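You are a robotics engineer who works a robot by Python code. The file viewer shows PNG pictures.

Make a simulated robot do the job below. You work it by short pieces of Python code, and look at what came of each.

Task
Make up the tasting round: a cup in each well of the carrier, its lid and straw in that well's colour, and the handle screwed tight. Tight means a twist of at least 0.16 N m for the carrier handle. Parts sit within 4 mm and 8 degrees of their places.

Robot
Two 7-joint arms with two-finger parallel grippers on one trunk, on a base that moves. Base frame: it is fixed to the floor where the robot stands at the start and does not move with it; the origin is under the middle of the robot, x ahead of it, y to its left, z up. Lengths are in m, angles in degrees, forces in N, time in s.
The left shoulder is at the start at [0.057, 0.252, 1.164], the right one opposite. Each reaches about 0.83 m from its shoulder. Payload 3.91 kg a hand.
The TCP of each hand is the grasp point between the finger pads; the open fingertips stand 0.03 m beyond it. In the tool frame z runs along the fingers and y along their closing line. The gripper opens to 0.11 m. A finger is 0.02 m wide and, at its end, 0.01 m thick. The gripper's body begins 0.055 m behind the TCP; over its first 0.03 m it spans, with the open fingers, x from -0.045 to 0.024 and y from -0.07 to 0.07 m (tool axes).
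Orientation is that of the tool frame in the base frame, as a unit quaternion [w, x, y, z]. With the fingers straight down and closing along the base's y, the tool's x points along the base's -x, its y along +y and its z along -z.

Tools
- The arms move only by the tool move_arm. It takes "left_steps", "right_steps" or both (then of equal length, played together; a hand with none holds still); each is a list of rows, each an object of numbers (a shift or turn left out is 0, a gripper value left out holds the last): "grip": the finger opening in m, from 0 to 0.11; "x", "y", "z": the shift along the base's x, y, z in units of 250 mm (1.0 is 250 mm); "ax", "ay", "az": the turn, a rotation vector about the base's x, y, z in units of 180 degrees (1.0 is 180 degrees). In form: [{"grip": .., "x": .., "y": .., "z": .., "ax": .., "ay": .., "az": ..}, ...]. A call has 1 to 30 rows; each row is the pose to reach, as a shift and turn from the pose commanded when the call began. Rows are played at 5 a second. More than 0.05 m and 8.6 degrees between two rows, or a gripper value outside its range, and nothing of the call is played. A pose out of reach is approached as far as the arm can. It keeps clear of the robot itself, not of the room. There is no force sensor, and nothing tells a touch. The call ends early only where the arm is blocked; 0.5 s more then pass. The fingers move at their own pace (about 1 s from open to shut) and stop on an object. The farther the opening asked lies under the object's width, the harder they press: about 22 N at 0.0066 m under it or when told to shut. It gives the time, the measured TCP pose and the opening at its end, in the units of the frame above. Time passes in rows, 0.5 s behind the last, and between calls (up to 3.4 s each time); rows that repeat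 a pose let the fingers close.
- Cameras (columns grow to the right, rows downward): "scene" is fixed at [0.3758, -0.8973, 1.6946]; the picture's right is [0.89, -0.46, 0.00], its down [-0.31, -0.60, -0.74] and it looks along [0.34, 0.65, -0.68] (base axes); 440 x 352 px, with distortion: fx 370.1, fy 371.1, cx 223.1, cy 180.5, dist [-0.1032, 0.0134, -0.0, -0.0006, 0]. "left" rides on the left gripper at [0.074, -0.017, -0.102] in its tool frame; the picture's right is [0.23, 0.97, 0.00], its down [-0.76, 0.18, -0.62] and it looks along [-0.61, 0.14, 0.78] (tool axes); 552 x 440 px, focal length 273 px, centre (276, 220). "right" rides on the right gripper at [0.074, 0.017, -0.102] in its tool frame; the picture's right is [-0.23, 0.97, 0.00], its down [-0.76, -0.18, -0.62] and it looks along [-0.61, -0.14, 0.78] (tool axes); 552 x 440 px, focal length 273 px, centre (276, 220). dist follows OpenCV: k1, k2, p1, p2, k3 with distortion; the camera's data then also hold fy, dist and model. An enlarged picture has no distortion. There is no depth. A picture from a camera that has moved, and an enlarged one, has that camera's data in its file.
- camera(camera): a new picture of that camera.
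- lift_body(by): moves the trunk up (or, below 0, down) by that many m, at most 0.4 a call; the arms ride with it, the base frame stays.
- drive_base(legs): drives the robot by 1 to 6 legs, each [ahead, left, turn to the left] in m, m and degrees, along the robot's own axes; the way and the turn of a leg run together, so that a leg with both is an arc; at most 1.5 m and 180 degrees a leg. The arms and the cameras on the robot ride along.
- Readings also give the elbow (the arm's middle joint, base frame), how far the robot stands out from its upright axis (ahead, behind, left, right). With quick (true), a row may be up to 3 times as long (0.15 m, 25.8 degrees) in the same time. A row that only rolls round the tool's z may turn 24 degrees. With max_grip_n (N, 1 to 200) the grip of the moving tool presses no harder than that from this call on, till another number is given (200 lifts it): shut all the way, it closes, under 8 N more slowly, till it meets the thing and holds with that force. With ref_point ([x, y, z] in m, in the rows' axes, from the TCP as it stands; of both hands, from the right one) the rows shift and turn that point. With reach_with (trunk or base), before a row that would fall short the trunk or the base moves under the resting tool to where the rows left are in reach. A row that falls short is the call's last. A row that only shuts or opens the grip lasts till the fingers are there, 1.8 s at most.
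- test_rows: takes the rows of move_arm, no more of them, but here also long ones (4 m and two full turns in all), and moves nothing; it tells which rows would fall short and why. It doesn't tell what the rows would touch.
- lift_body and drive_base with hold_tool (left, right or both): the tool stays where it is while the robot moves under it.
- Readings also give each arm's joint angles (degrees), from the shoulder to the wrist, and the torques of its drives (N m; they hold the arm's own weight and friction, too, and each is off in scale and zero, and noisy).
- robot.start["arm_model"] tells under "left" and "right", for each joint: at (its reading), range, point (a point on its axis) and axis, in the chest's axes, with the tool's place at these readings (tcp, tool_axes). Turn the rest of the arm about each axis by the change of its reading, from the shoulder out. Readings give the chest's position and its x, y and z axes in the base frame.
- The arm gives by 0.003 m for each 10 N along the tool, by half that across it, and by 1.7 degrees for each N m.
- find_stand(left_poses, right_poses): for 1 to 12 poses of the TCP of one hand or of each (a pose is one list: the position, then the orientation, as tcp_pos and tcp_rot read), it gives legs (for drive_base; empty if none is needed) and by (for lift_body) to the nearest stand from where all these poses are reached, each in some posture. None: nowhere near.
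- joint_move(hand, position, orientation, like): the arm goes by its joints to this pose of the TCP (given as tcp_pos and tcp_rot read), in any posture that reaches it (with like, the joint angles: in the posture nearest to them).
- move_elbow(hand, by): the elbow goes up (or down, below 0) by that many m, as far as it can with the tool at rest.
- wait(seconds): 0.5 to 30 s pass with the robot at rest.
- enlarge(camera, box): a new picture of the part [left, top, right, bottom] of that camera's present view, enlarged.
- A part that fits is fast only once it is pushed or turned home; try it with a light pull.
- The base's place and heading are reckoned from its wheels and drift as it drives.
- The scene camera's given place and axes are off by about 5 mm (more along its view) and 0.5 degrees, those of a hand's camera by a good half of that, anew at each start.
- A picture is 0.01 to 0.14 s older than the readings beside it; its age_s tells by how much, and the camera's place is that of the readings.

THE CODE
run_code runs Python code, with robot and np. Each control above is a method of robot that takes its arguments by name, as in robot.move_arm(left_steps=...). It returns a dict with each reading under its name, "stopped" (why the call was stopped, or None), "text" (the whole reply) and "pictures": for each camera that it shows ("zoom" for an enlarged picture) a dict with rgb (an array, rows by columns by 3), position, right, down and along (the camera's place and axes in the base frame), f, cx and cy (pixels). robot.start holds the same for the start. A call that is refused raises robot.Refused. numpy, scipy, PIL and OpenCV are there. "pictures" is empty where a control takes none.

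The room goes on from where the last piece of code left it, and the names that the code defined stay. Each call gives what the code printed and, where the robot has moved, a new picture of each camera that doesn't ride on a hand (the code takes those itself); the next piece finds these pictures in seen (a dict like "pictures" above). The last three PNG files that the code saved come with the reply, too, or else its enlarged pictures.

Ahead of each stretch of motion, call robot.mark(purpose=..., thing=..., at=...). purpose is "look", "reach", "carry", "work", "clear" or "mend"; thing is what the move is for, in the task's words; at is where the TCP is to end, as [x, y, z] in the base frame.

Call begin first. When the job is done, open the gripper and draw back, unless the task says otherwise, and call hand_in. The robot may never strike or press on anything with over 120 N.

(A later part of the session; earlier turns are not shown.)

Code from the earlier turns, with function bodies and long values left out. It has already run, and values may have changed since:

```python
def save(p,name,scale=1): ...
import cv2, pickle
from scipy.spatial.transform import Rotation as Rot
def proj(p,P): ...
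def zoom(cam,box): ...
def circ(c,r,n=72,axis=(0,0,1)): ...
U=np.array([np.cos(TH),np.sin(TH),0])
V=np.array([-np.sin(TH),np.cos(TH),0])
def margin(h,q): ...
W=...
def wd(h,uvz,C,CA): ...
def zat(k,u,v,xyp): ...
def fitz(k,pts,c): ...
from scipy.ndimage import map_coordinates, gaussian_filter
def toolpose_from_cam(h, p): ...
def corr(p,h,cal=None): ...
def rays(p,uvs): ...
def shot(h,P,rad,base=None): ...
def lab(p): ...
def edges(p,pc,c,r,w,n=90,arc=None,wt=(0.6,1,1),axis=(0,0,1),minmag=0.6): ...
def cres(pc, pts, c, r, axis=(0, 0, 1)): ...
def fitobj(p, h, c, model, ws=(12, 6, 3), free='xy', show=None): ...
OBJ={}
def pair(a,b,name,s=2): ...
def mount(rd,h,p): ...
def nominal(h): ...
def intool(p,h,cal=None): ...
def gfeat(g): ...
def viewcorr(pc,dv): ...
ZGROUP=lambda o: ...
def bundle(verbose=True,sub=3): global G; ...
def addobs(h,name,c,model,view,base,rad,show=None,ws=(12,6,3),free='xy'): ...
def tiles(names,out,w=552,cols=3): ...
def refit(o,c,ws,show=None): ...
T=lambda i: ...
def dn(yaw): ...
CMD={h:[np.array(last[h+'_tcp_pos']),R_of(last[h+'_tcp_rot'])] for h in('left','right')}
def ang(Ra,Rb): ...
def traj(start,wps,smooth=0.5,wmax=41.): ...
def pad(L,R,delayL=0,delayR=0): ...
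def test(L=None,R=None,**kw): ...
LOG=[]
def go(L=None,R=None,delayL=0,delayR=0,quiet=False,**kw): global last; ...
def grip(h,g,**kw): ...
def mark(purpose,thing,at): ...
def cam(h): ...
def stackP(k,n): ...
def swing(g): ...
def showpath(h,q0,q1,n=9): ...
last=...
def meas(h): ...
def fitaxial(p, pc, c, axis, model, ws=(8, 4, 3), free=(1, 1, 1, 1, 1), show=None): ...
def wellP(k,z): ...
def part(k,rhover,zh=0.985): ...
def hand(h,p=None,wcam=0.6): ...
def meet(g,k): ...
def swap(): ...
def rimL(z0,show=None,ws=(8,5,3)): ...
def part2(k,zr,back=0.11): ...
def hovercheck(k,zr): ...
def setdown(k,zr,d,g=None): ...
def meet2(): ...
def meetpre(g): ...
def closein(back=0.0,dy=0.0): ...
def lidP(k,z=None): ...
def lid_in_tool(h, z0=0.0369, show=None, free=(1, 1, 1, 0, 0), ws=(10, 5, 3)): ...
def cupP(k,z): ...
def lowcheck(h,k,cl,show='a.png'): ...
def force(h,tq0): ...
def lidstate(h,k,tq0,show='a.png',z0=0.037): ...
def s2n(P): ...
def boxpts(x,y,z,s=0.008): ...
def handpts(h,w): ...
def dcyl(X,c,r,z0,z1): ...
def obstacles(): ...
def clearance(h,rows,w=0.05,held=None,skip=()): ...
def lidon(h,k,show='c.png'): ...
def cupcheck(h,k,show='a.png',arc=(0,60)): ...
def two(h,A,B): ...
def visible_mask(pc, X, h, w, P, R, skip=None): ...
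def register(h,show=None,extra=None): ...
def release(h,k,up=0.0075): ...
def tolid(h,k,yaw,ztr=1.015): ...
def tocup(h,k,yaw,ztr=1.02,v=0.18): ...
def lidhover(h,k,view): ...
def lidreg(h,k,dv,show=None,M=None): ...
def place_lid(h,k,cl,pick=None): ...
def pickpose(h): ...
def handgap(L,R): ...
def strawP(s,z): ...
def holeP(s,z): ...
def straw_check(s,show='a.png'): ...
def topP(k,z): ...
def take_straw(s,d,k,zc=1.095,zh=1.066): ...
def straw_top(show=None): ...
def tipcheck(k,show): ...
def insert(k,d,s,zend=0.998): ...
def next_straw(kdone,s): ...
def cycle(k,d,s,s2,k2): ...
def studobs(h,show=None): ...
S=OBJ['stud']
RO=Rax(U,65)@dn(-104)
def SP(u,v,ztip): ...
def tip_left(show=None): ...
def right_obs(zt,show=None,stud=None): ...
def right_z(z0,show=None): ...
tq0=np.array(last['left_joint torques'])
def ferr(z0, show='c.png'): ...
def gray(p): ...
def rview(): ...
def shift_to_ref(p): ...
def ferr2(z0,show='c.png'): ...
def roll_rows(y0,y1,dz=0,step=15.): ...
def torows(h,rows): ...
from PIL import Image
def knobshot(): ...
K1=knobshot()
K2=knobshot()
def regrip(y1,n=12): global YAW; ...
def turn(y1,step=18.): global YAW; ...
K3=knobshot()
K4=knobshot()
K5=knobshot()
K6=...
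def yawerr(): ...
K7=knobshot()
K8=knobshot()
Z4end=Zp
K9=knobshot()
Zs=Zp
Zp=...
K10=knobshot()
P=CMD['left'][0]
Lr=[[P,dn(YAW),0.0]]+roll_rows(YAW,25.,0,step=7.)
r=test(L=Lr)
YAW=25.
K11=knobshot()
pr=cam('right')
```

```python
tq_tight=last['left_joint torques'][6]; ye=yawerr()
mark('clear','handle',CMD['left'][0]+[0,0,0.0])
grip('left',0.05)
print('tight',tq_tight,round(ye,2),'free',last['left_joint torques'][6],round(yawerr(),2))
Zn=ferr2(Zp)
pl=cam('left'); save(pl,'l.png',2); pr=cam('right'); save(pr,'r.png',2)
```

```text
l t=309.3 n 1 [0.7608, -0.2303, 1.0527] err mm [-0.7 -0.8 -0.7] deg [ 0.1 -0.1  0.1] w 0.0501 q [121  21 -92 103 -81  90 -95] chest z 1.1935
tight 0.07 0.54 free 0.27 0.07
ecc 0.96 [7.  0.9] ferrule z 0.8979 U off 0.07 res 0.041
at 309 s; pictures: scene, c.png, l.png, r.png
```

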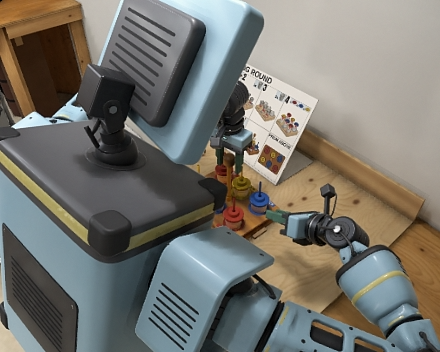

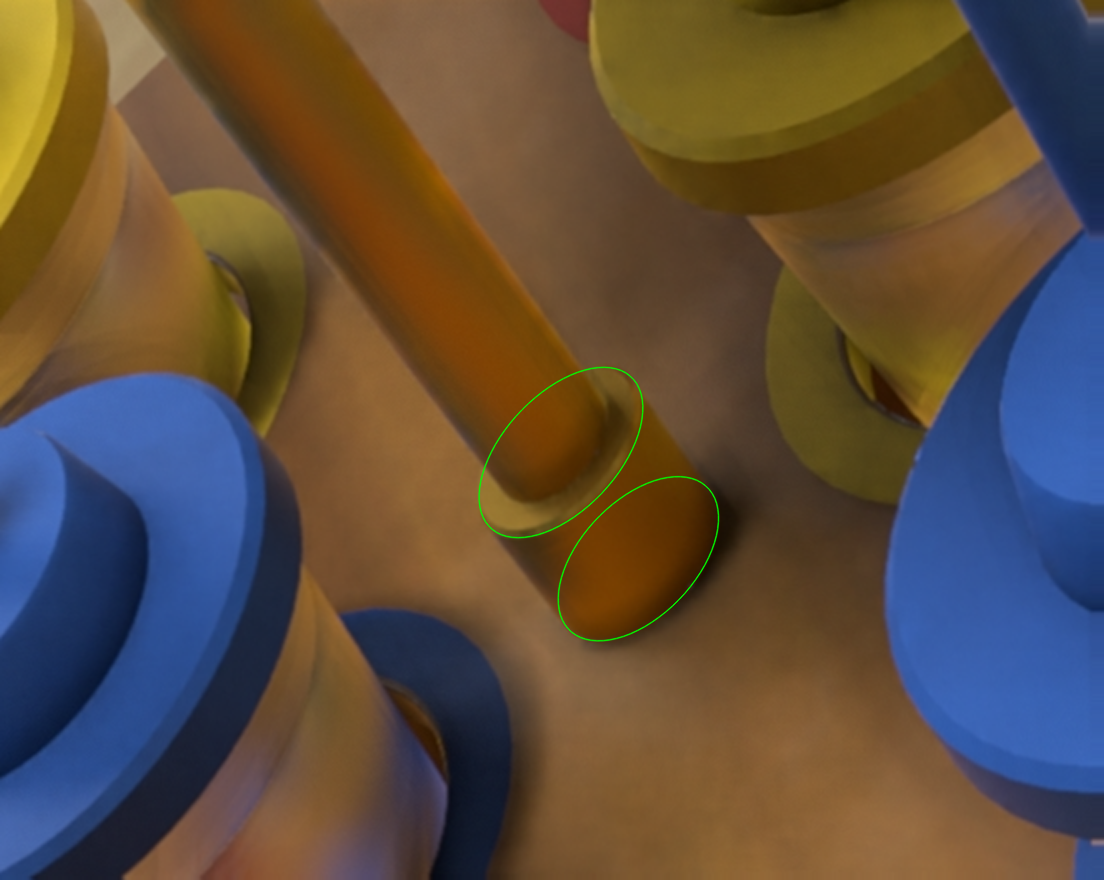

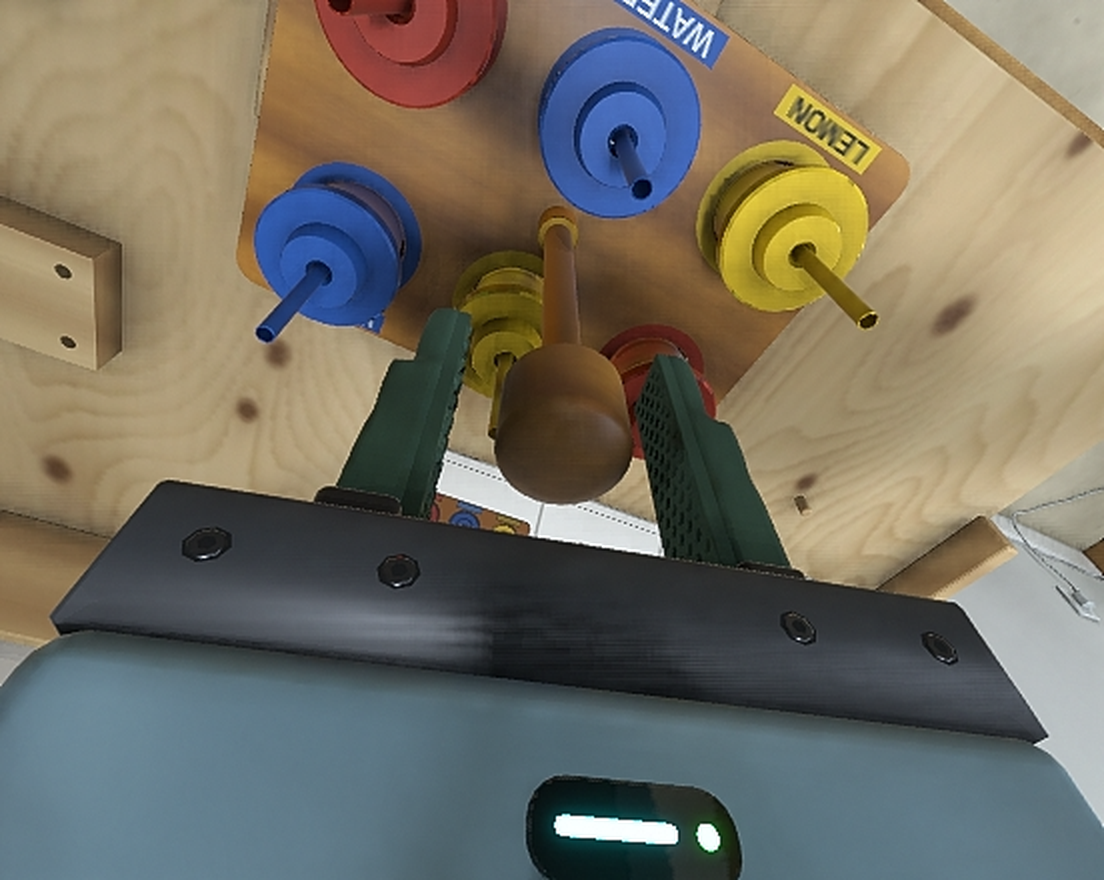

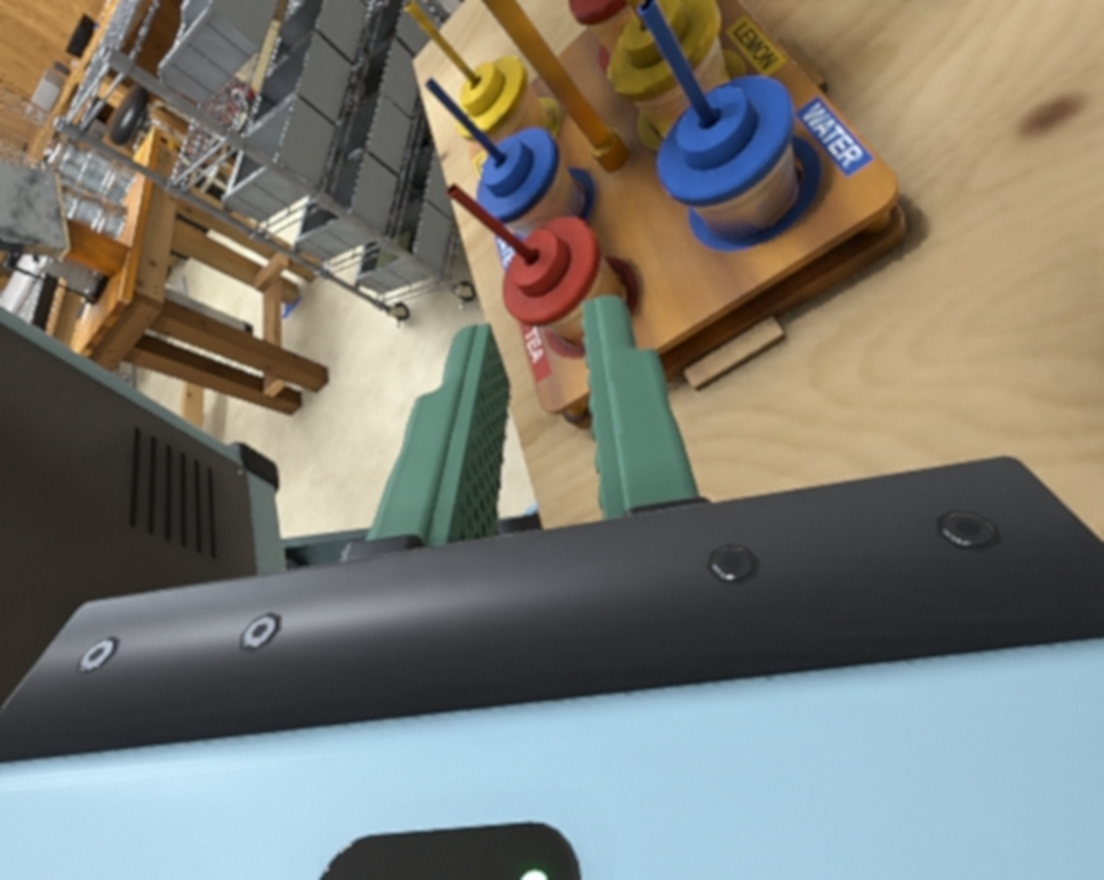

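```python
def knobtop(p,zc):
    pt=intool(p,'left'); g=p['rgb'].astype(np.float32); g=np.log(g[...,0]+g[...,1]+5)
    xs=np.arange(-0.0125,0.01251,0.0001); X,Y=np.meshgrid(xs,xs); Z=zc+0.004*(X**2+Y**2)/0.016**2
    q=proj(pt,np.stack([X.ravel()-0.001,Y.ravel(),Z.ravel()],1)); im=map_coordinates(g,[q[:,1],q[:,0]],order=1,mode='nearest').reshape(X.shape)
    d=cv2.GaussianBlur(im,(0,0),1.3)-cv2.GaussianBlur(im,(0,0),7); d[X**2+Y**2>0.0125**2]=0
    return np.clip(128+d/ d.std()*45,0,255).astype(np.uint8)
Ks=[K1,K2,K3,K4,K5,K6,K7,K8,K9,K10,K11]
Kn=knobshot(); acc=Kn['rgb'].astype(np.float32)
for i in range(7): acc+=zoom('left',[235,160,327,252])['rgb']
Kn=dict(Kn); Kn['rgb']=acc/8; Ks.append(Kn)
ims=[knobtop(k,-0.0095) for k in Ks]
Image.fromarray(np.vstack([np.hstack(ims[i:i+4]) for i in(0,4,8)])).save('d.png')
Image.fromarray(np.hstack([np.clip(k['rgb'].astype(float)*1.6,0,255) for k in(K10,K11)]).astype(np.uint8)[:140]).resize((2208//2*1,140*1)).save('e.png')
```

```text
at 309 s; pictures: d.png, e.png
```

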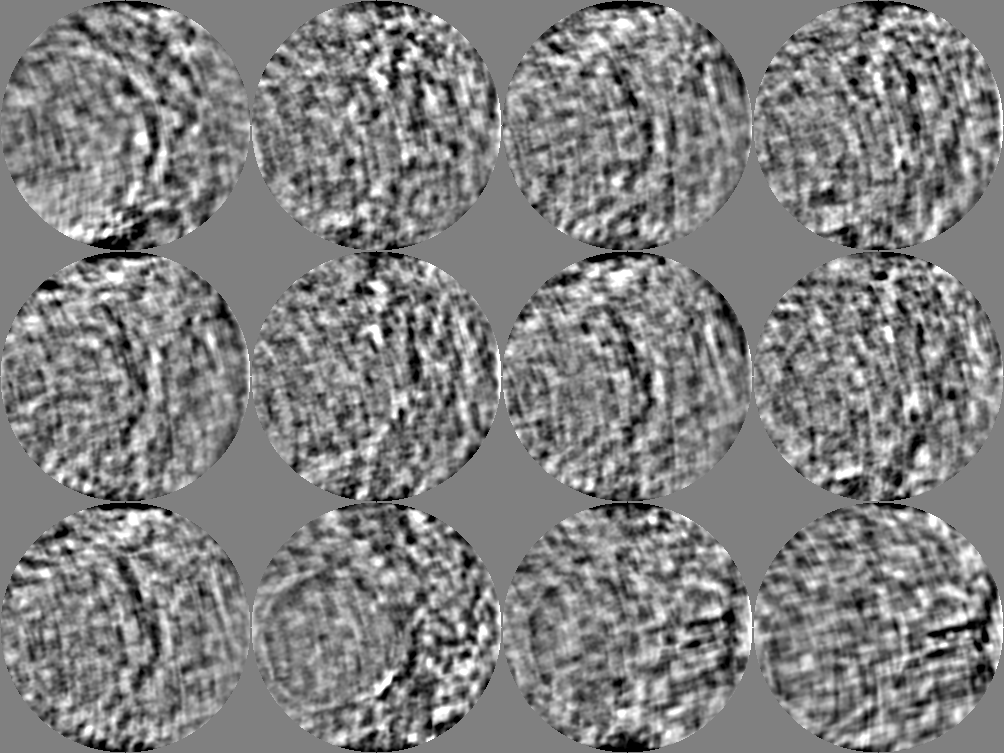

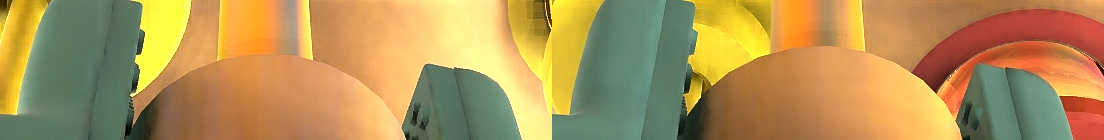

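```python
def outline(p,z,r,arc):
    pt=intool(p,'left'); c=np.array([-0.0008,0.0002,z])
    c,_,_=fitaxial(p,pt,c,[0,0,-1],[(0,r,arc)],ws=(12,6,3),free=(1,1,0,0,0))
    e=edges(p,pt,c,r,3,n=720,arc=arc,axis=(0,0,-1),minmag=0.8)
    X=np.array([ (lambda d: pt['position']+d*(z-pt['position'][2])/d[2])(pt['along']+(u-pt['cx'])/pt['f']*pt['right']+(v-pt['cy'])/pt['f']*pt['down']) for u,v in e])-c
    th=np.arctan2(X[:,1],X[:,0]); th0=np.arctan2(X[:,1].mean(),X[:,0].mean()); dth=(th-th0+np.pi)%(2*np.pi)-np.pi; rr=np.hypot(X[:,0],X[:,1])
    A=np.vander(dth,5); res=rr-A@np.linalg.lstsq(A,rr,rcond=None)[0]; keep=np.abs(res)<0.00025
    res=rr-A@np.linalg.lstsq(A[keep],rr[keep],rcond=None)[0]; keep=np.abs(res)<0.00015
    return (th0+dth)[keep],res[keep]
OL=[outline(k,0.0160,0.0155,(0,50)) for k in Ks]
OL2=[outline(k,-0.0045,0.016,(130,180)) for k in Ks]
for O in(OL,OL2):
    Ns=np.arange(10,50); amp=np.array([[abs(np.mean(r*np.exp(-1j*N*t)))*2e6 for N in Ns] for t,r in O]).mean(0); N=Ns[amp.argmax()]; print('N',N,amp.round(0))
    for NN in {N,24}:
        print(NN,[(i+1,len(t),round(abs(np.mean(r*np.exp(-1j*NN*t)))*2e6),round(float(np.degrees(-np.angle(np.mean(r*np.exp(-1j*NN*t))))/NN%(360/NN)),1)) for i,(t,r) in enumerate(O)])
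```

```text
Traceback (most recent call last):
  File "code113", line 11, in <module>
    OL2=[outline(k,-0.0045,0.016,(130,180)) for k in Ks]
         ~~~~~~~^^^^^^^^^^^^^^^^^^^^^^^^^^^
  File "code113", line 5, in outline
    X=np.array([ (lambda d: pt['position']+d*(z-pt['position'][2])/d[2])(pt['along']+(u-pt['cx'])/pt['f']*pt['right']+(v-pt['cy'])/pt['f']*pt['down']) for u,v in e])-c
      ~~~~~~~~~~~~~~~~~~~~~~~~~~~~~~~~~~~~~~~~~~~~~~~~~~~~~~~~~~~~~~~~~~~~~~~~~~~~~~~~~~~~~~~~~~~~~~~~~~~~~~~~~~~~~~~~~~~~~~~~~~~~~~~~~~~~~~~~~~~~~~~~~~~~~~~~~~~~~~~^~
ValueError: operands could not be broadcast together with shapes (0,) (3,)
at 309 s; pictures: none, as the robot has not moved
```

```python
O=OL
Ns=np.arange(10,50); amp=np.array([[abs(np.mean(r*np.exp(-1j*N*t)))*2e6 for N in Ns] for t,r in O]).mean(0); N=Ns[amp.argmax()]; print('N',N,amp.round(0))
for NN in {N,24}:
    print(NN,[(i+1,len(t),round(abs(np.mean(r*np.exp(-1j*NN*t)))*2e6),round(float(np.degrees(-np.angle(np.mean(r*np.exp(-1j*NN*t))))/NN%(360/NN)),1)) for i,(t,r) in enumerate(O)])
```

```text
N 27 [ 5.  5.  5.  5.  5.  5.  5.  5.  4.  3.  4.  8.  9.  5.  7. 21. 33. 39. 35. 24. 10.  5. 10.  8.  4.  5.  7.  6.  4.  5.  6.  5.  3.  4.  4.  3.  4.
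  5.  5.  4.]
24 [(1, 200, 3, 0.5), (2, 192, 10, 0.3), (3, 200, 6, 8.9), (4, 199, 8, 1.2), (5, 200, 3, 6.6), (6, 199, 12, 3.3), (7, 200, 7, 7.3), (8, 191, 7, 2.8), (9, 200, 7, 7.1), (10, 198, 7, 12.8), (11, 199, 8, 5.7), (12, 200, 8, 4.8)]
27 [(1, 200, 34, 0.5), (2, 192, 37, 12.2), (3, 200, 37, 2.3), (4, 199, 36, 13.3), (5, 200, 42, 3.1), (6, 199, 41, 0.9), (7, 200, 40, 4.5), (8, 191, 40, 0.1), (9, 200, 39, 4.3), (10, 198, 37, 10.2), (11, 199, 42, 3.1), (12, 200, 43, 2.4)]
at 309 s; pictures: none, as the robot has not moved
```

```python
def campose(h,P,R):
    t,Rm=nominal(h); Rc=R@Rm
    return dict(position=P+R@t,right=Rc[:,0],down=Rc[:,1],along=Rc[:,2],f=273,cx=276,cy=220)
tops=np.array([np.r_[OBJ['top_'+k][:2],1.001] for k in W]); print(list(W))
for d in([0,0,0.07],[0,-0.02,0.09],[0,-0.03,0.12]):
    P=CMD['right'][0]+d[1]*V+[0,0,d[2]]; pc=campose('right',P,RO); print('R',d,proj(pc,tops).round().tolist())
for d in([0,0,0.1],[0.03,0.08,0.11],[0.03,0.12,0.12],[0.0,0.12,0.12]):
    P=CMD['left'][0]+d[0]*U+d[1]*V+[0,0,d[2]]; pc=campose('left',P,dn(25)); print('L',d,proj(pc,tops).round().tolist(),visible_mask(pc,tops,'left',0.07,P,dn(25)))
    Lr=traj(CMD['left'],[dict(P=CMD['left'][0]+[0,0,0.06],v=0.13),dict(P=P,v=0.18)]); test(L=Lr)
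```

```text
['fr', 'fy', 'fb', 'ny', 'nb', 'nr']
R [0, 0, 0.07] [[306.0, -1.0], [332.0, 31.0], [364.0, 77.0], [248.0, 58.0], [262.0, 96.0], [281.0, 140.0]]
R [0, -0.02, 0.09] [[309.0, 6.0], [333.0, 37.0], [362.0, 79.0], [254.0, 61.0], [268.0, 96.0], [286.0, 137.0]]
R [0, -0.03, 0.12] [[317.0, 22.0], [340.0, 53.0], [368.0, 93.0], [265.0, 72.0], [279.0, 106.0], [297.0, 145.0]]
L [0, 0, 0.1] [[326.0, 186.0], [255.0, 155.0], [174.0, 117.0], [382.0, 102.0], [302.0, 54.0], [207.0, -0.0]] [ True  True  True  True  True  True]
6 rows; every row is in reach
L [0.03, 0.08, 0.11] [[270.0, 126.0], [186.0, 86.0], [86.0, 36.0], [321.0, 15.0], [220.0, -52.0], [97.0, -129.0]] [ True  True  True  True  True  True]
8 rows; every row is in reach
L [0.03, 0.12, 0.12] [[233.0, 105.0], [144.0, 62.0], [38.0, 8.0], [274.0, -14.0], [166.0, -85.0], [34.0, -168.0]] [ True  True  True  True  True  True]
9 rows; every row is in reach
L [0.0, 0.12, 0.12] [[223.0, 132.0], [139.0, 95.0], [40.0, 48.0], [259.0, 29.0], [158.0, -31.0], [38.0, -100.0]] [ True  True  True  True  True  True]
9 rows; every row is in reach
at 309 s; pictures: scene
```

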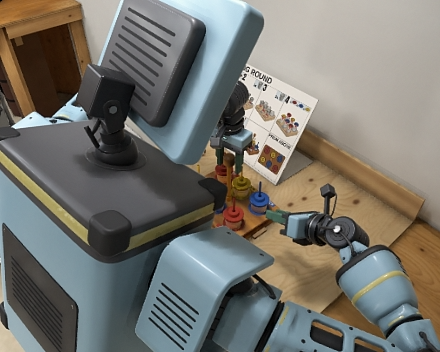

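```python
PL=CMD['left'][0]+[0,0,0.135]+0.01*V; PRr=CMD['right'][0]-0.04*V+[0,0,0.12]
Lr=traj(CMD['left'],[dict(P=CMD['left'][0]+[0,0,0.07],v=0.13),dict(P=PL,v=0.15,grip=0.08)])
Rr=traj(CMD['right'],[dict(P=PRr,v=0.125,grip=0.08)])
Lp,Rp=pad(Lr,Rr); r=test(Lp,Rp); g=handgap(Lp,Rp); assert 'every row' in r['text'] and g>0.05
mark('clear','handle',PL); go(Lp,Rp)
pl=cam('left'); pr=cam('right')
a=shot('left',np.r_[S[:2],0.95],0.14,pl); b=shot('right',np.r_[S[:2],0.96],0.13,pr)
save(a,'l.png',2); save(b,'r.png',2); c=zoom('scene',[185,135,310,235]); save(c,'s.png',2)
```

```text
8 rows; every row is in reach
hand gap mm 144 row 0
l t=311.4 n 8 [0.7581, -0.2178, 1.1874] err mm [-1.2  2.  -1. ] deg [ 0.  0. -0.] w 0.0802 q [132  20 -84  95 -69 102 -99] chest z 1.1956
r t=311.4 n 8 [0.7899, -0.4883, 1.148] err mm [ 0.1 -0.1 -2. ] deg [ 0.1 -0.   0. ] w 0.0801 q [ 88  83 -57 130 -42  48 -22] chest z 1.1956
at 311 s; pictures: scene, l.png, r.png, s.png
```

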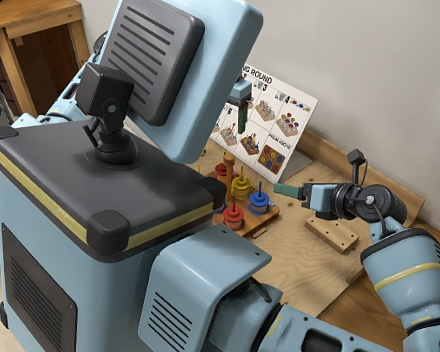

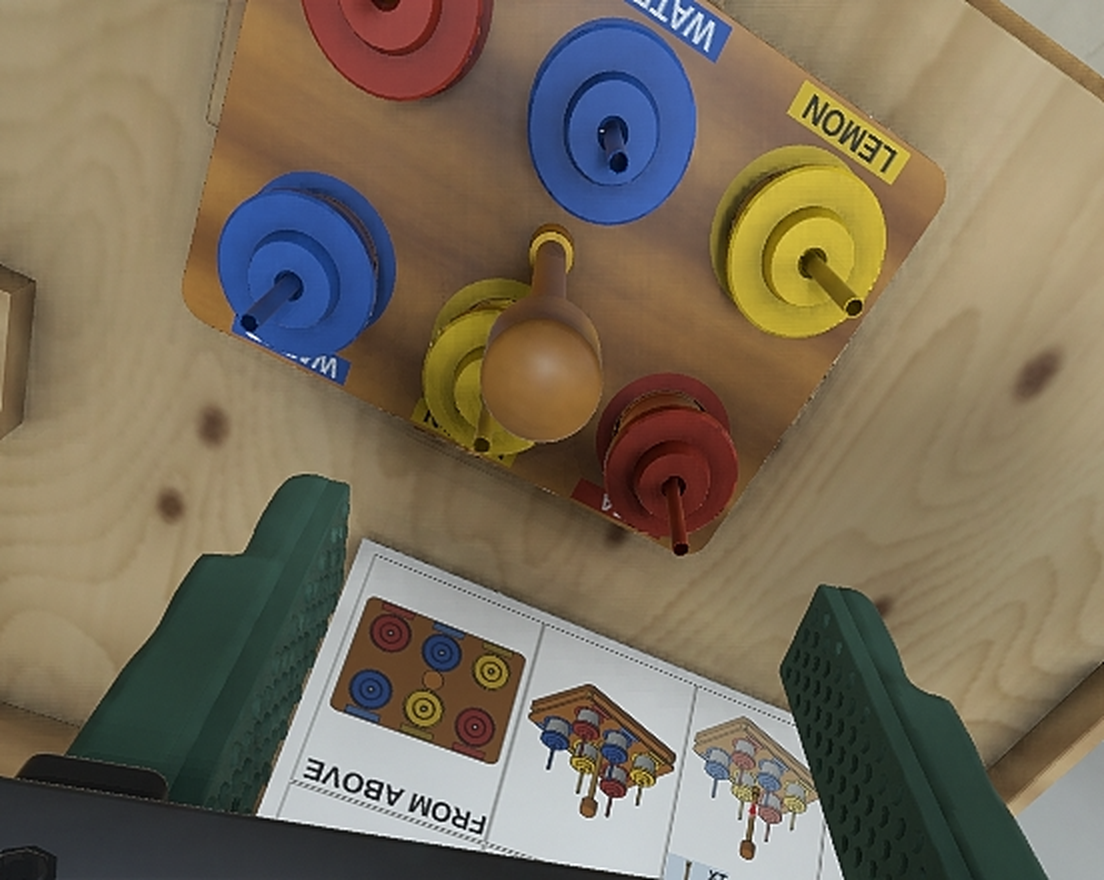

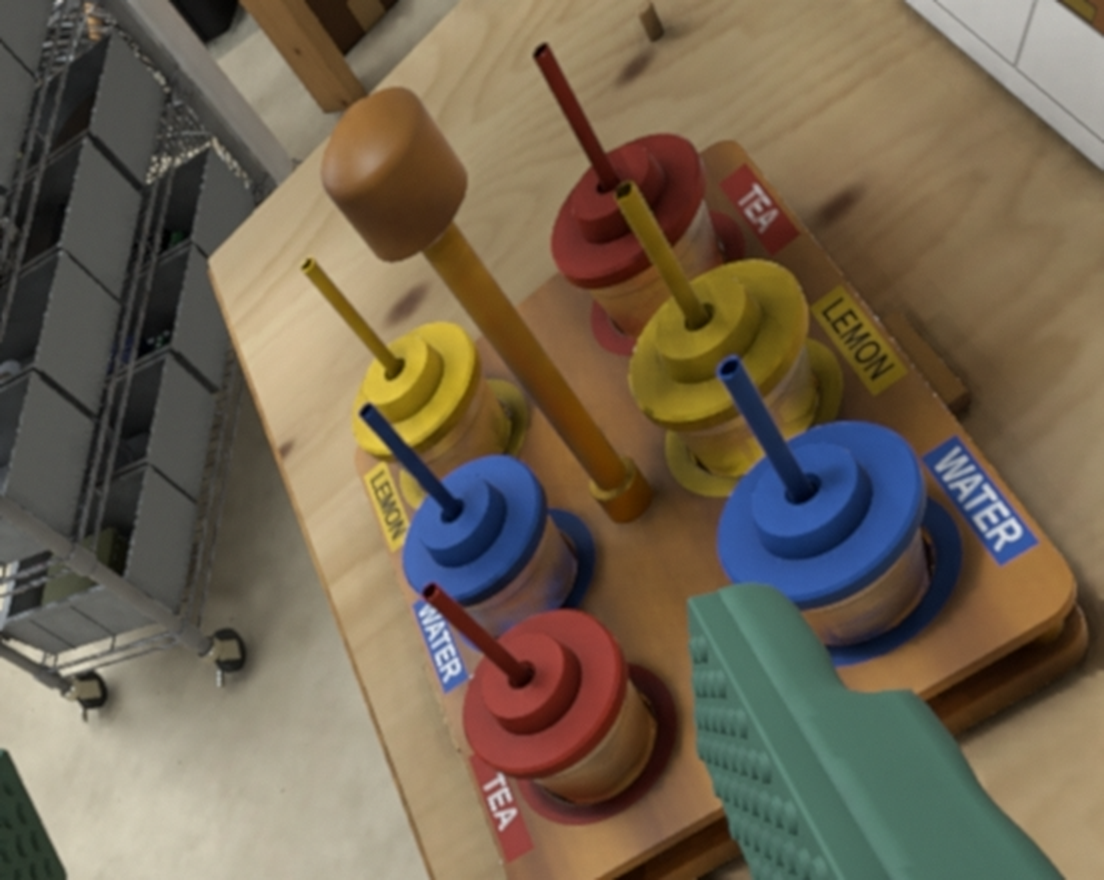

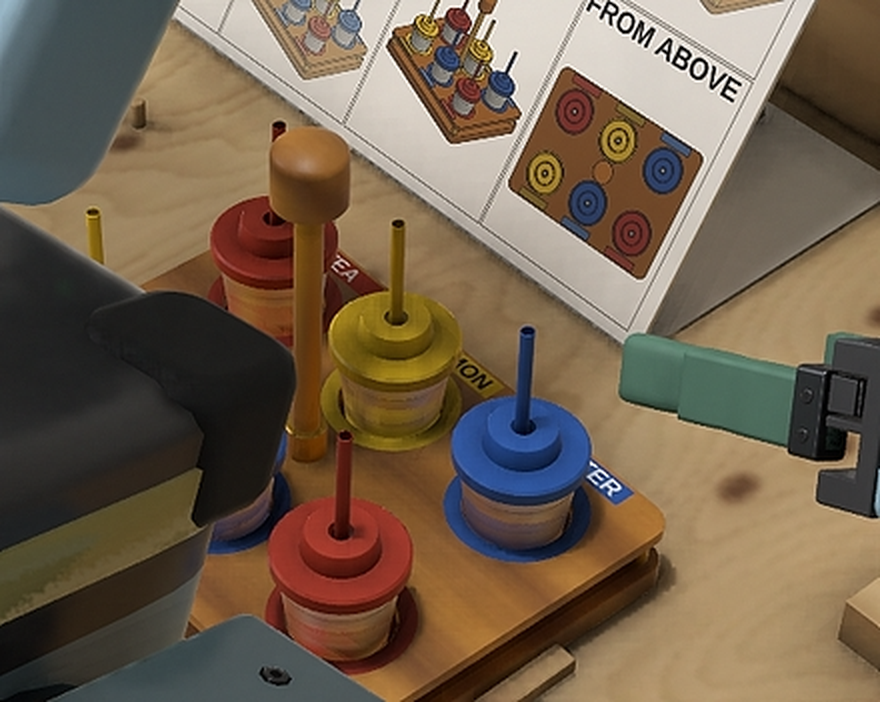

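```python
ac=corr(a,'left'); bc=corr(b,'right')
def rd(pc,u,v): d=pc['along']+(u/2-pc['cx'])/pc['f']*pc['right']+(v/2-pc['cy'])/pc['f']*pc['down']; return np.array(pc['position']),d/np.linalg.norm(d)
def tr(*rs):
    A=sum(np.eye(3)-np.outer(d,d) for o,d in rs); bb=sum((np.eye(3)-np.outer(d,d))@o for o,d in rs); return np.linalg.solve(A,bb)
def atz(r,z): return r[0]+r[1]*(z-r[0][2])/r[1][2]
LT=dict(fr=(681,549),fy=(482,445),fb=(248,322),ny=(853,307),nb=(618,162)); LH=dict(fr=(673,484),fb=(286,285),ny=(813,264),nb=(612,130))
RT=dict(fr=(541,50),fy=(625,189),fb=(729,365),ny=(308,264),nb=(366,411),nr=(431,591)); RHo=dict(fr=(612,182),fy=(697,316),fb=(802,488),ny=(394,369),nb=(451,509),nr=(520,674))
for k in W:
    top=tr(rd(ac,*LT[k]),rd(bc,*RT[k])) if k in LT else atz(rd(bc,*RT[k]),1.001)
    hole=tr(rd(ac,*LH[k]),rd(bc,*RHo[k])) if k in LH else atz(rd(bc,*RHo[k]),0.9468)
    d=top-hole; print(k,'top',top.round(4),'hole',hole.round(4),'top-hole mm',(d[:2]*1e3).round(1),'lean deg %.1f'%np.degrees(np.arctan2(np.hypot(*d[:2]),d[2])),'hole-well(old) mm',((hole-OBJ['w_'+k])[:2]*1e3).round(1))
for k in W:
    try:
        p=shot('left',OBJ['top_'+k],0.04,pl); pc=corr(p,'left')
        cw,_,e1=fitaxial(p,pc,OBJ['w_'+k],[0,0,1],[(0,0.031,(0,50))],ws=(14,8,4),free=(1,1,0,0,0))
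        print(k,'well now',((cw-OBJ['w_'+k])[:2]*1e3).round(1))
    except Exception as ex: print(k,'n/a')
save(cam('scene'),'s.png',2)
```

```text
fr top [ 0.7956 -0.141   1.002 ] hole [ 0.7945 -0.1397  0.9477] top-hole mm [ 1.2 -1.3] lean deg 1.9 hole-well(old) mm [ 2.8 -1.9]
fy top [ 0.8082 -0.2212  1.0024] hole [ 0.8084 -0.2173  0.9468] top-hole mm [-0.3 -3.8] lean deg 4.0 hole-well(old) mm [-0.4  0.7]
fb top [ 0.8202 -0.301   1.0031] hole [ 0.8222 -0.3017  0.9504] top-hole mm [-2.   0.7] lean deg 2.4 hole-well(old) mm [-3.7 -3.6]
ny top [ 0.7011 -0.1558  1.0021] hole [ 0.7008 -0.1574  0.9488] top-hole mm [0.4 1.6] lean deg 1.8 hole-well(old) mm [3.  0.4]
nb top [ 0.7164 -0.2377  1.002 ] hole [ 0.7147 -0.2391  0.9502] top-hole mm [1.7 1.4] lean deg 2.4 hole-well(old) mm [-0.3 -1. ]
nr top [ 0.7287 -0.3163  1.001 ] hole [ 0.7277 -0.3139  0.9468] top-hole mm [ 1.  -2.4] lean deg 2.8 hole-well(old) mm [-4.5  4.3]
fr well now [ 3.6 -1.3]
fy well now [-1.1 -0.7]
fb well now [-1.4 -2.2]
ny well now [3.1 1.6]
nb well now [0.6 1.3]
nr well now [ 0.8 -2.2]
at 311 s; pictures: s.png
```

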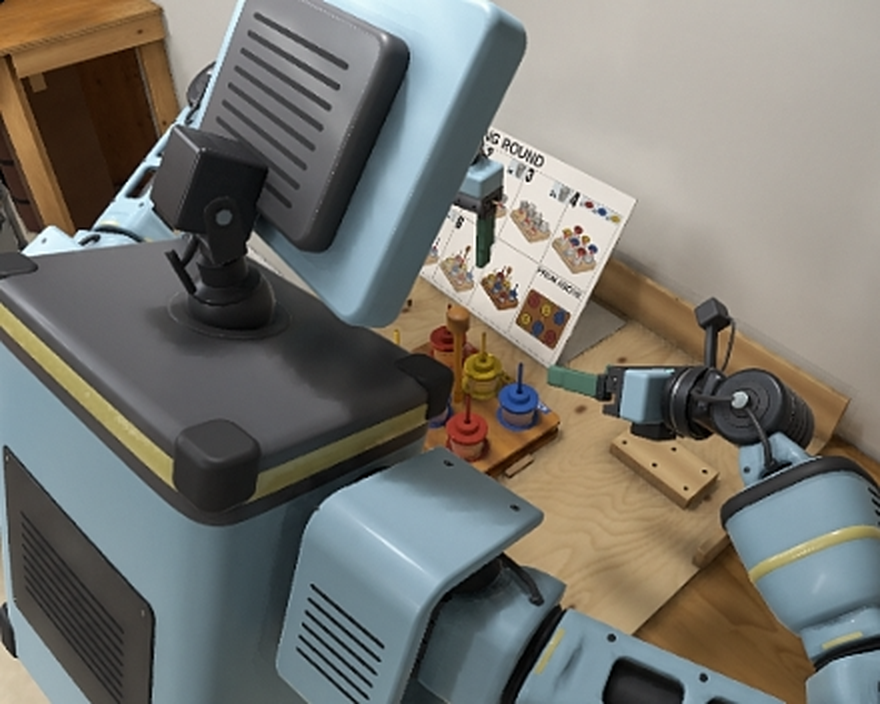

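```python
th=np.radians(-2.0); Rc2=Rot.from_rotvec([0,0,th]).as_matrix()
WN={k:S*[1,1,0]+Rc2@(OBJ['w_'+k]-S*[1,1,0]) for k in W}
views={'left':pl,'right':pr}; RES={}; tl=[]
for k in W:
    for h in views:
        c0=np.r_[WN[k][:2],0.9468]
        try:
            p=shot(h,c0+[0,0,0.022],0.036,views[h]); pc=corr(p,h)
            q=proj(pc,c0)[0]
            cb,_,e=fitaxial(p,pc,c0,[0,0,1],[(0,0.0145,None)],ws=(14,8,4,2),free=(1,1,0,0,0))
            px=(LT if h=='left' else RT).get(k)
            t0=atz(rd(ac if h=='left' else bc,*px),1.001) if px else cb+[0,0,0.0542]
            ct_,_,e2=fitaxial(p,pc,t0,[0,0,1],[(0,0.003,(80,180))],ws=(4,3,2),free=(1,1,0,0,0))
            RES[k,h]=(p,pc,cb,ct_)
            print(k,h,'boss',cb[:2].round(4),'res %.2f'%(e*1e3),'boss-well mm',((cb-c0)[:2]*1e3).round(1),'top-boss mm',((ct_-cb)[:2]*1e3).round(1))
            im=p['rgb'].astype(np.uint8).copy()
            for C in(circ(cb,0.0145),circ(ct_,0.003),np.array([cb,cb+[0,0,0.0542]])):
                cv2.polylines(im,[np.round((proj(pc,C)-0.5)*16).astype(np.int32)],False,(0,255,0),1,cv2.LINE_AA,4)
            tl.append(im)
        except Exception as ex: print(k,h,'n/a',ex); tl.append(np.zeros((440,552,3),np.uint8))
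Image.fromarray(np.vstack([np.hstack(tl[0:6:2]),np.hstack(tl[1:6:2])])).save('a.png')
Image.fromarray(np.vstack([np.hstack(tl[6:12:2]),np.hstack(tl[7:12:2])])).save('b.png')
```

```text
fr left boss [ 0.7954 -0.1384] res 0.06 boss-well mm [0.6 0.5] top-boss mm [ 1.  -2.4]
fr right boss [ 0.7937 -0.137 ] res 0.08 boss-well mm [-1.1  1.8] top-boss mm [ 1.4 -2.9]
fy left boss [ 0.8107 -0.22  ] res 0.06 boss-well mm [ 1.6 -0.3] top-boss mm [-2.3 -1.1]
fy right boss [ 0.809  -0.2186] res 0.02 boss-well mm [-0.1  1.1] top-boss mm [-1.5 -1. ]
fb left boss [ 0.8234 -0.3009] res 0.05 boss-well mm [-0.1 -0.6] top-boss mm [-2.7  0.2]
fb right boss [ 0.8218 -0.2995] res 0.02 boss-well mm [-1.7  0.9] top-boss mm [-2.   0.1]
ny left boss [ 0.7011 -0.1569] res 0.03 boss-well mm [ 0.9 -1.3] top-boss mm [0.1 1.4]
ny right boss [ 0.6997 -0.1556] res 0.03 boss-well mm [-0.5  0.1] top-boss mm [0.7 0.7]
nb left boss [ 0.7153 -0.238 ] res 0.02 boss-well mm [ 0.7 -1.6] top-boss mm [1.2 0.3]
nb right boss [ 0.7139 -0.2366] res 0.02 boss-well mm [-0.7 -0.2] top-boss mm [1.7 0.3]
nr left boss [ 0.7297 -0.3162] res 0.02 boss-well mm [0.6 1. ] top-boss mm [0. 0.]
nr right boss [ 0.7281 -0.3147] res 0.02 boss-well mm [-0.9  2.5] top-boss mm [ 0.3 -1.7]
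at 311 s; pictures: a.png, b.png
```

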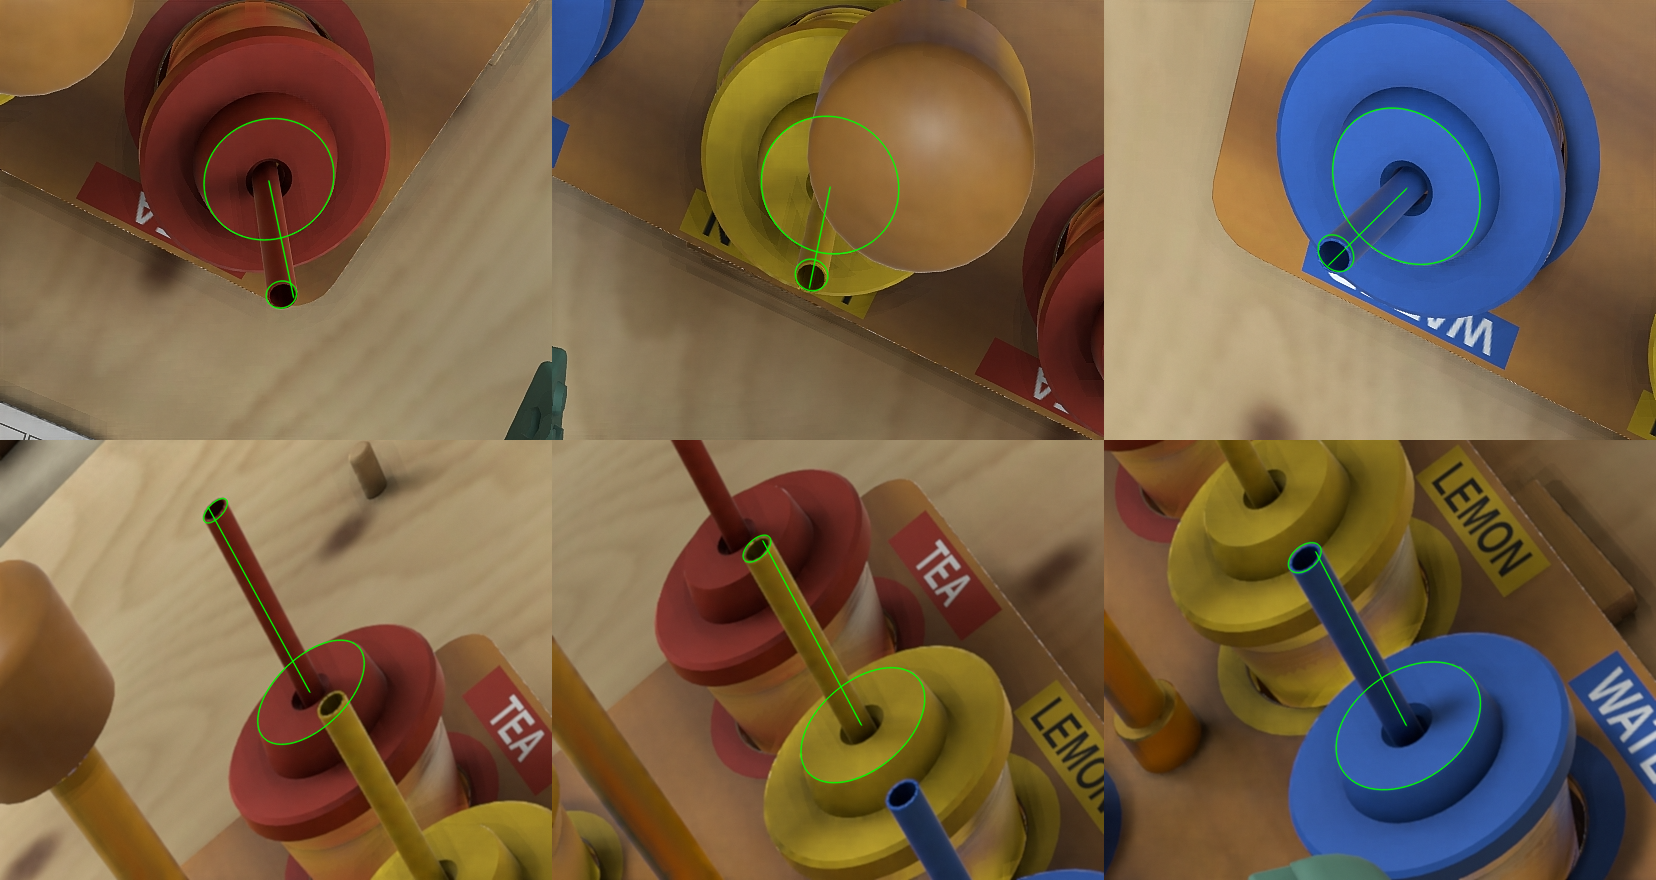

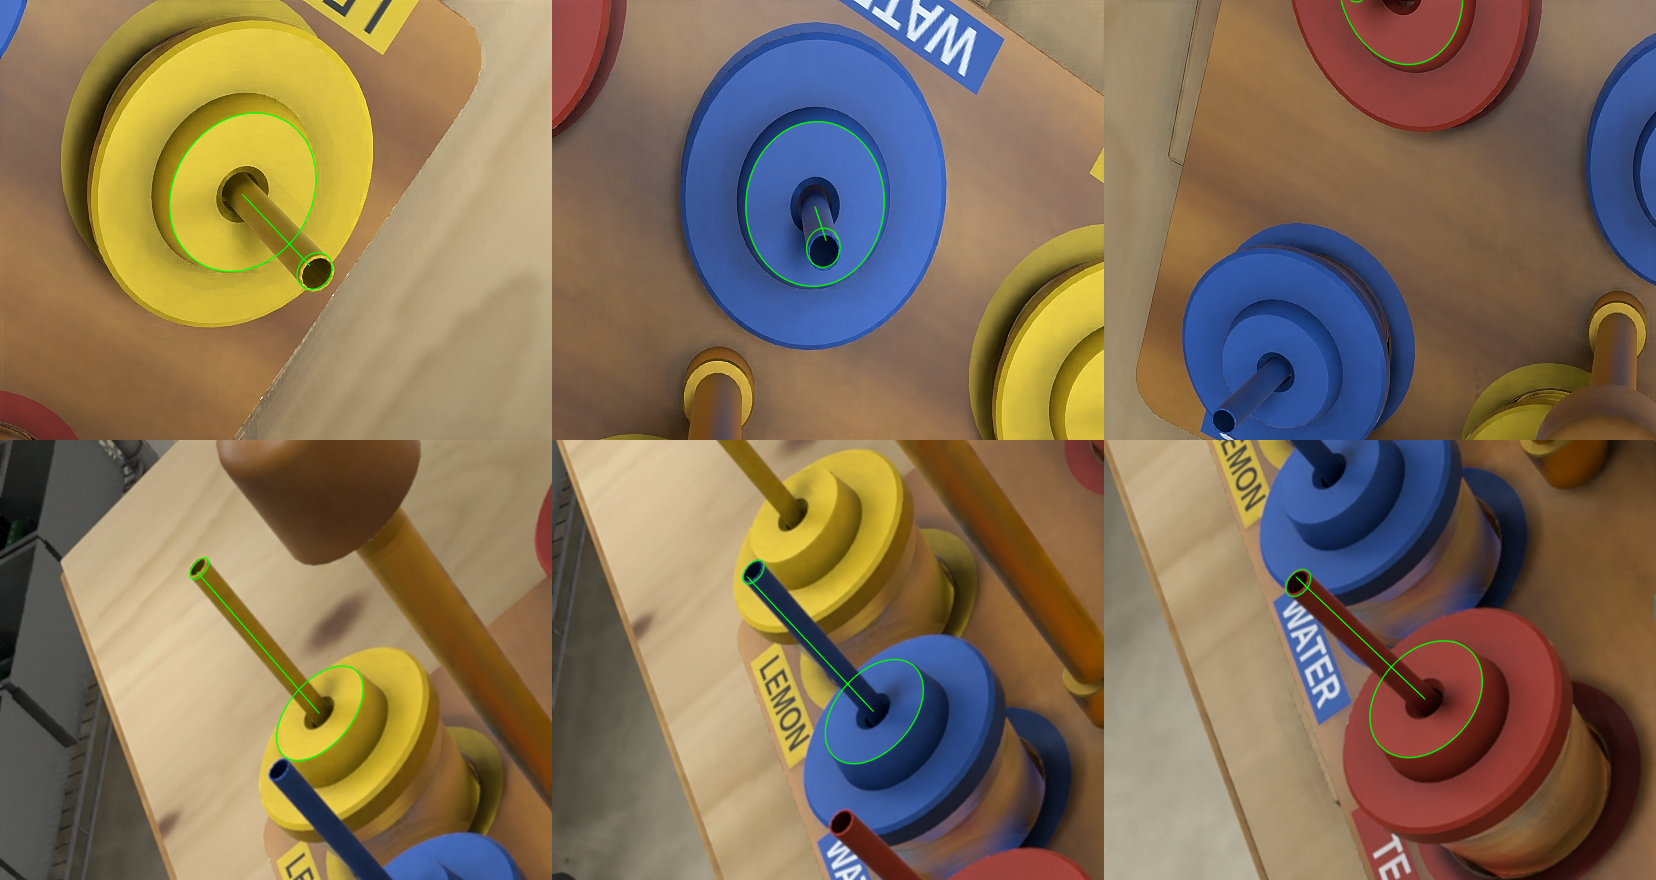

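Request:
hand_in()

```text
Handed in.
```

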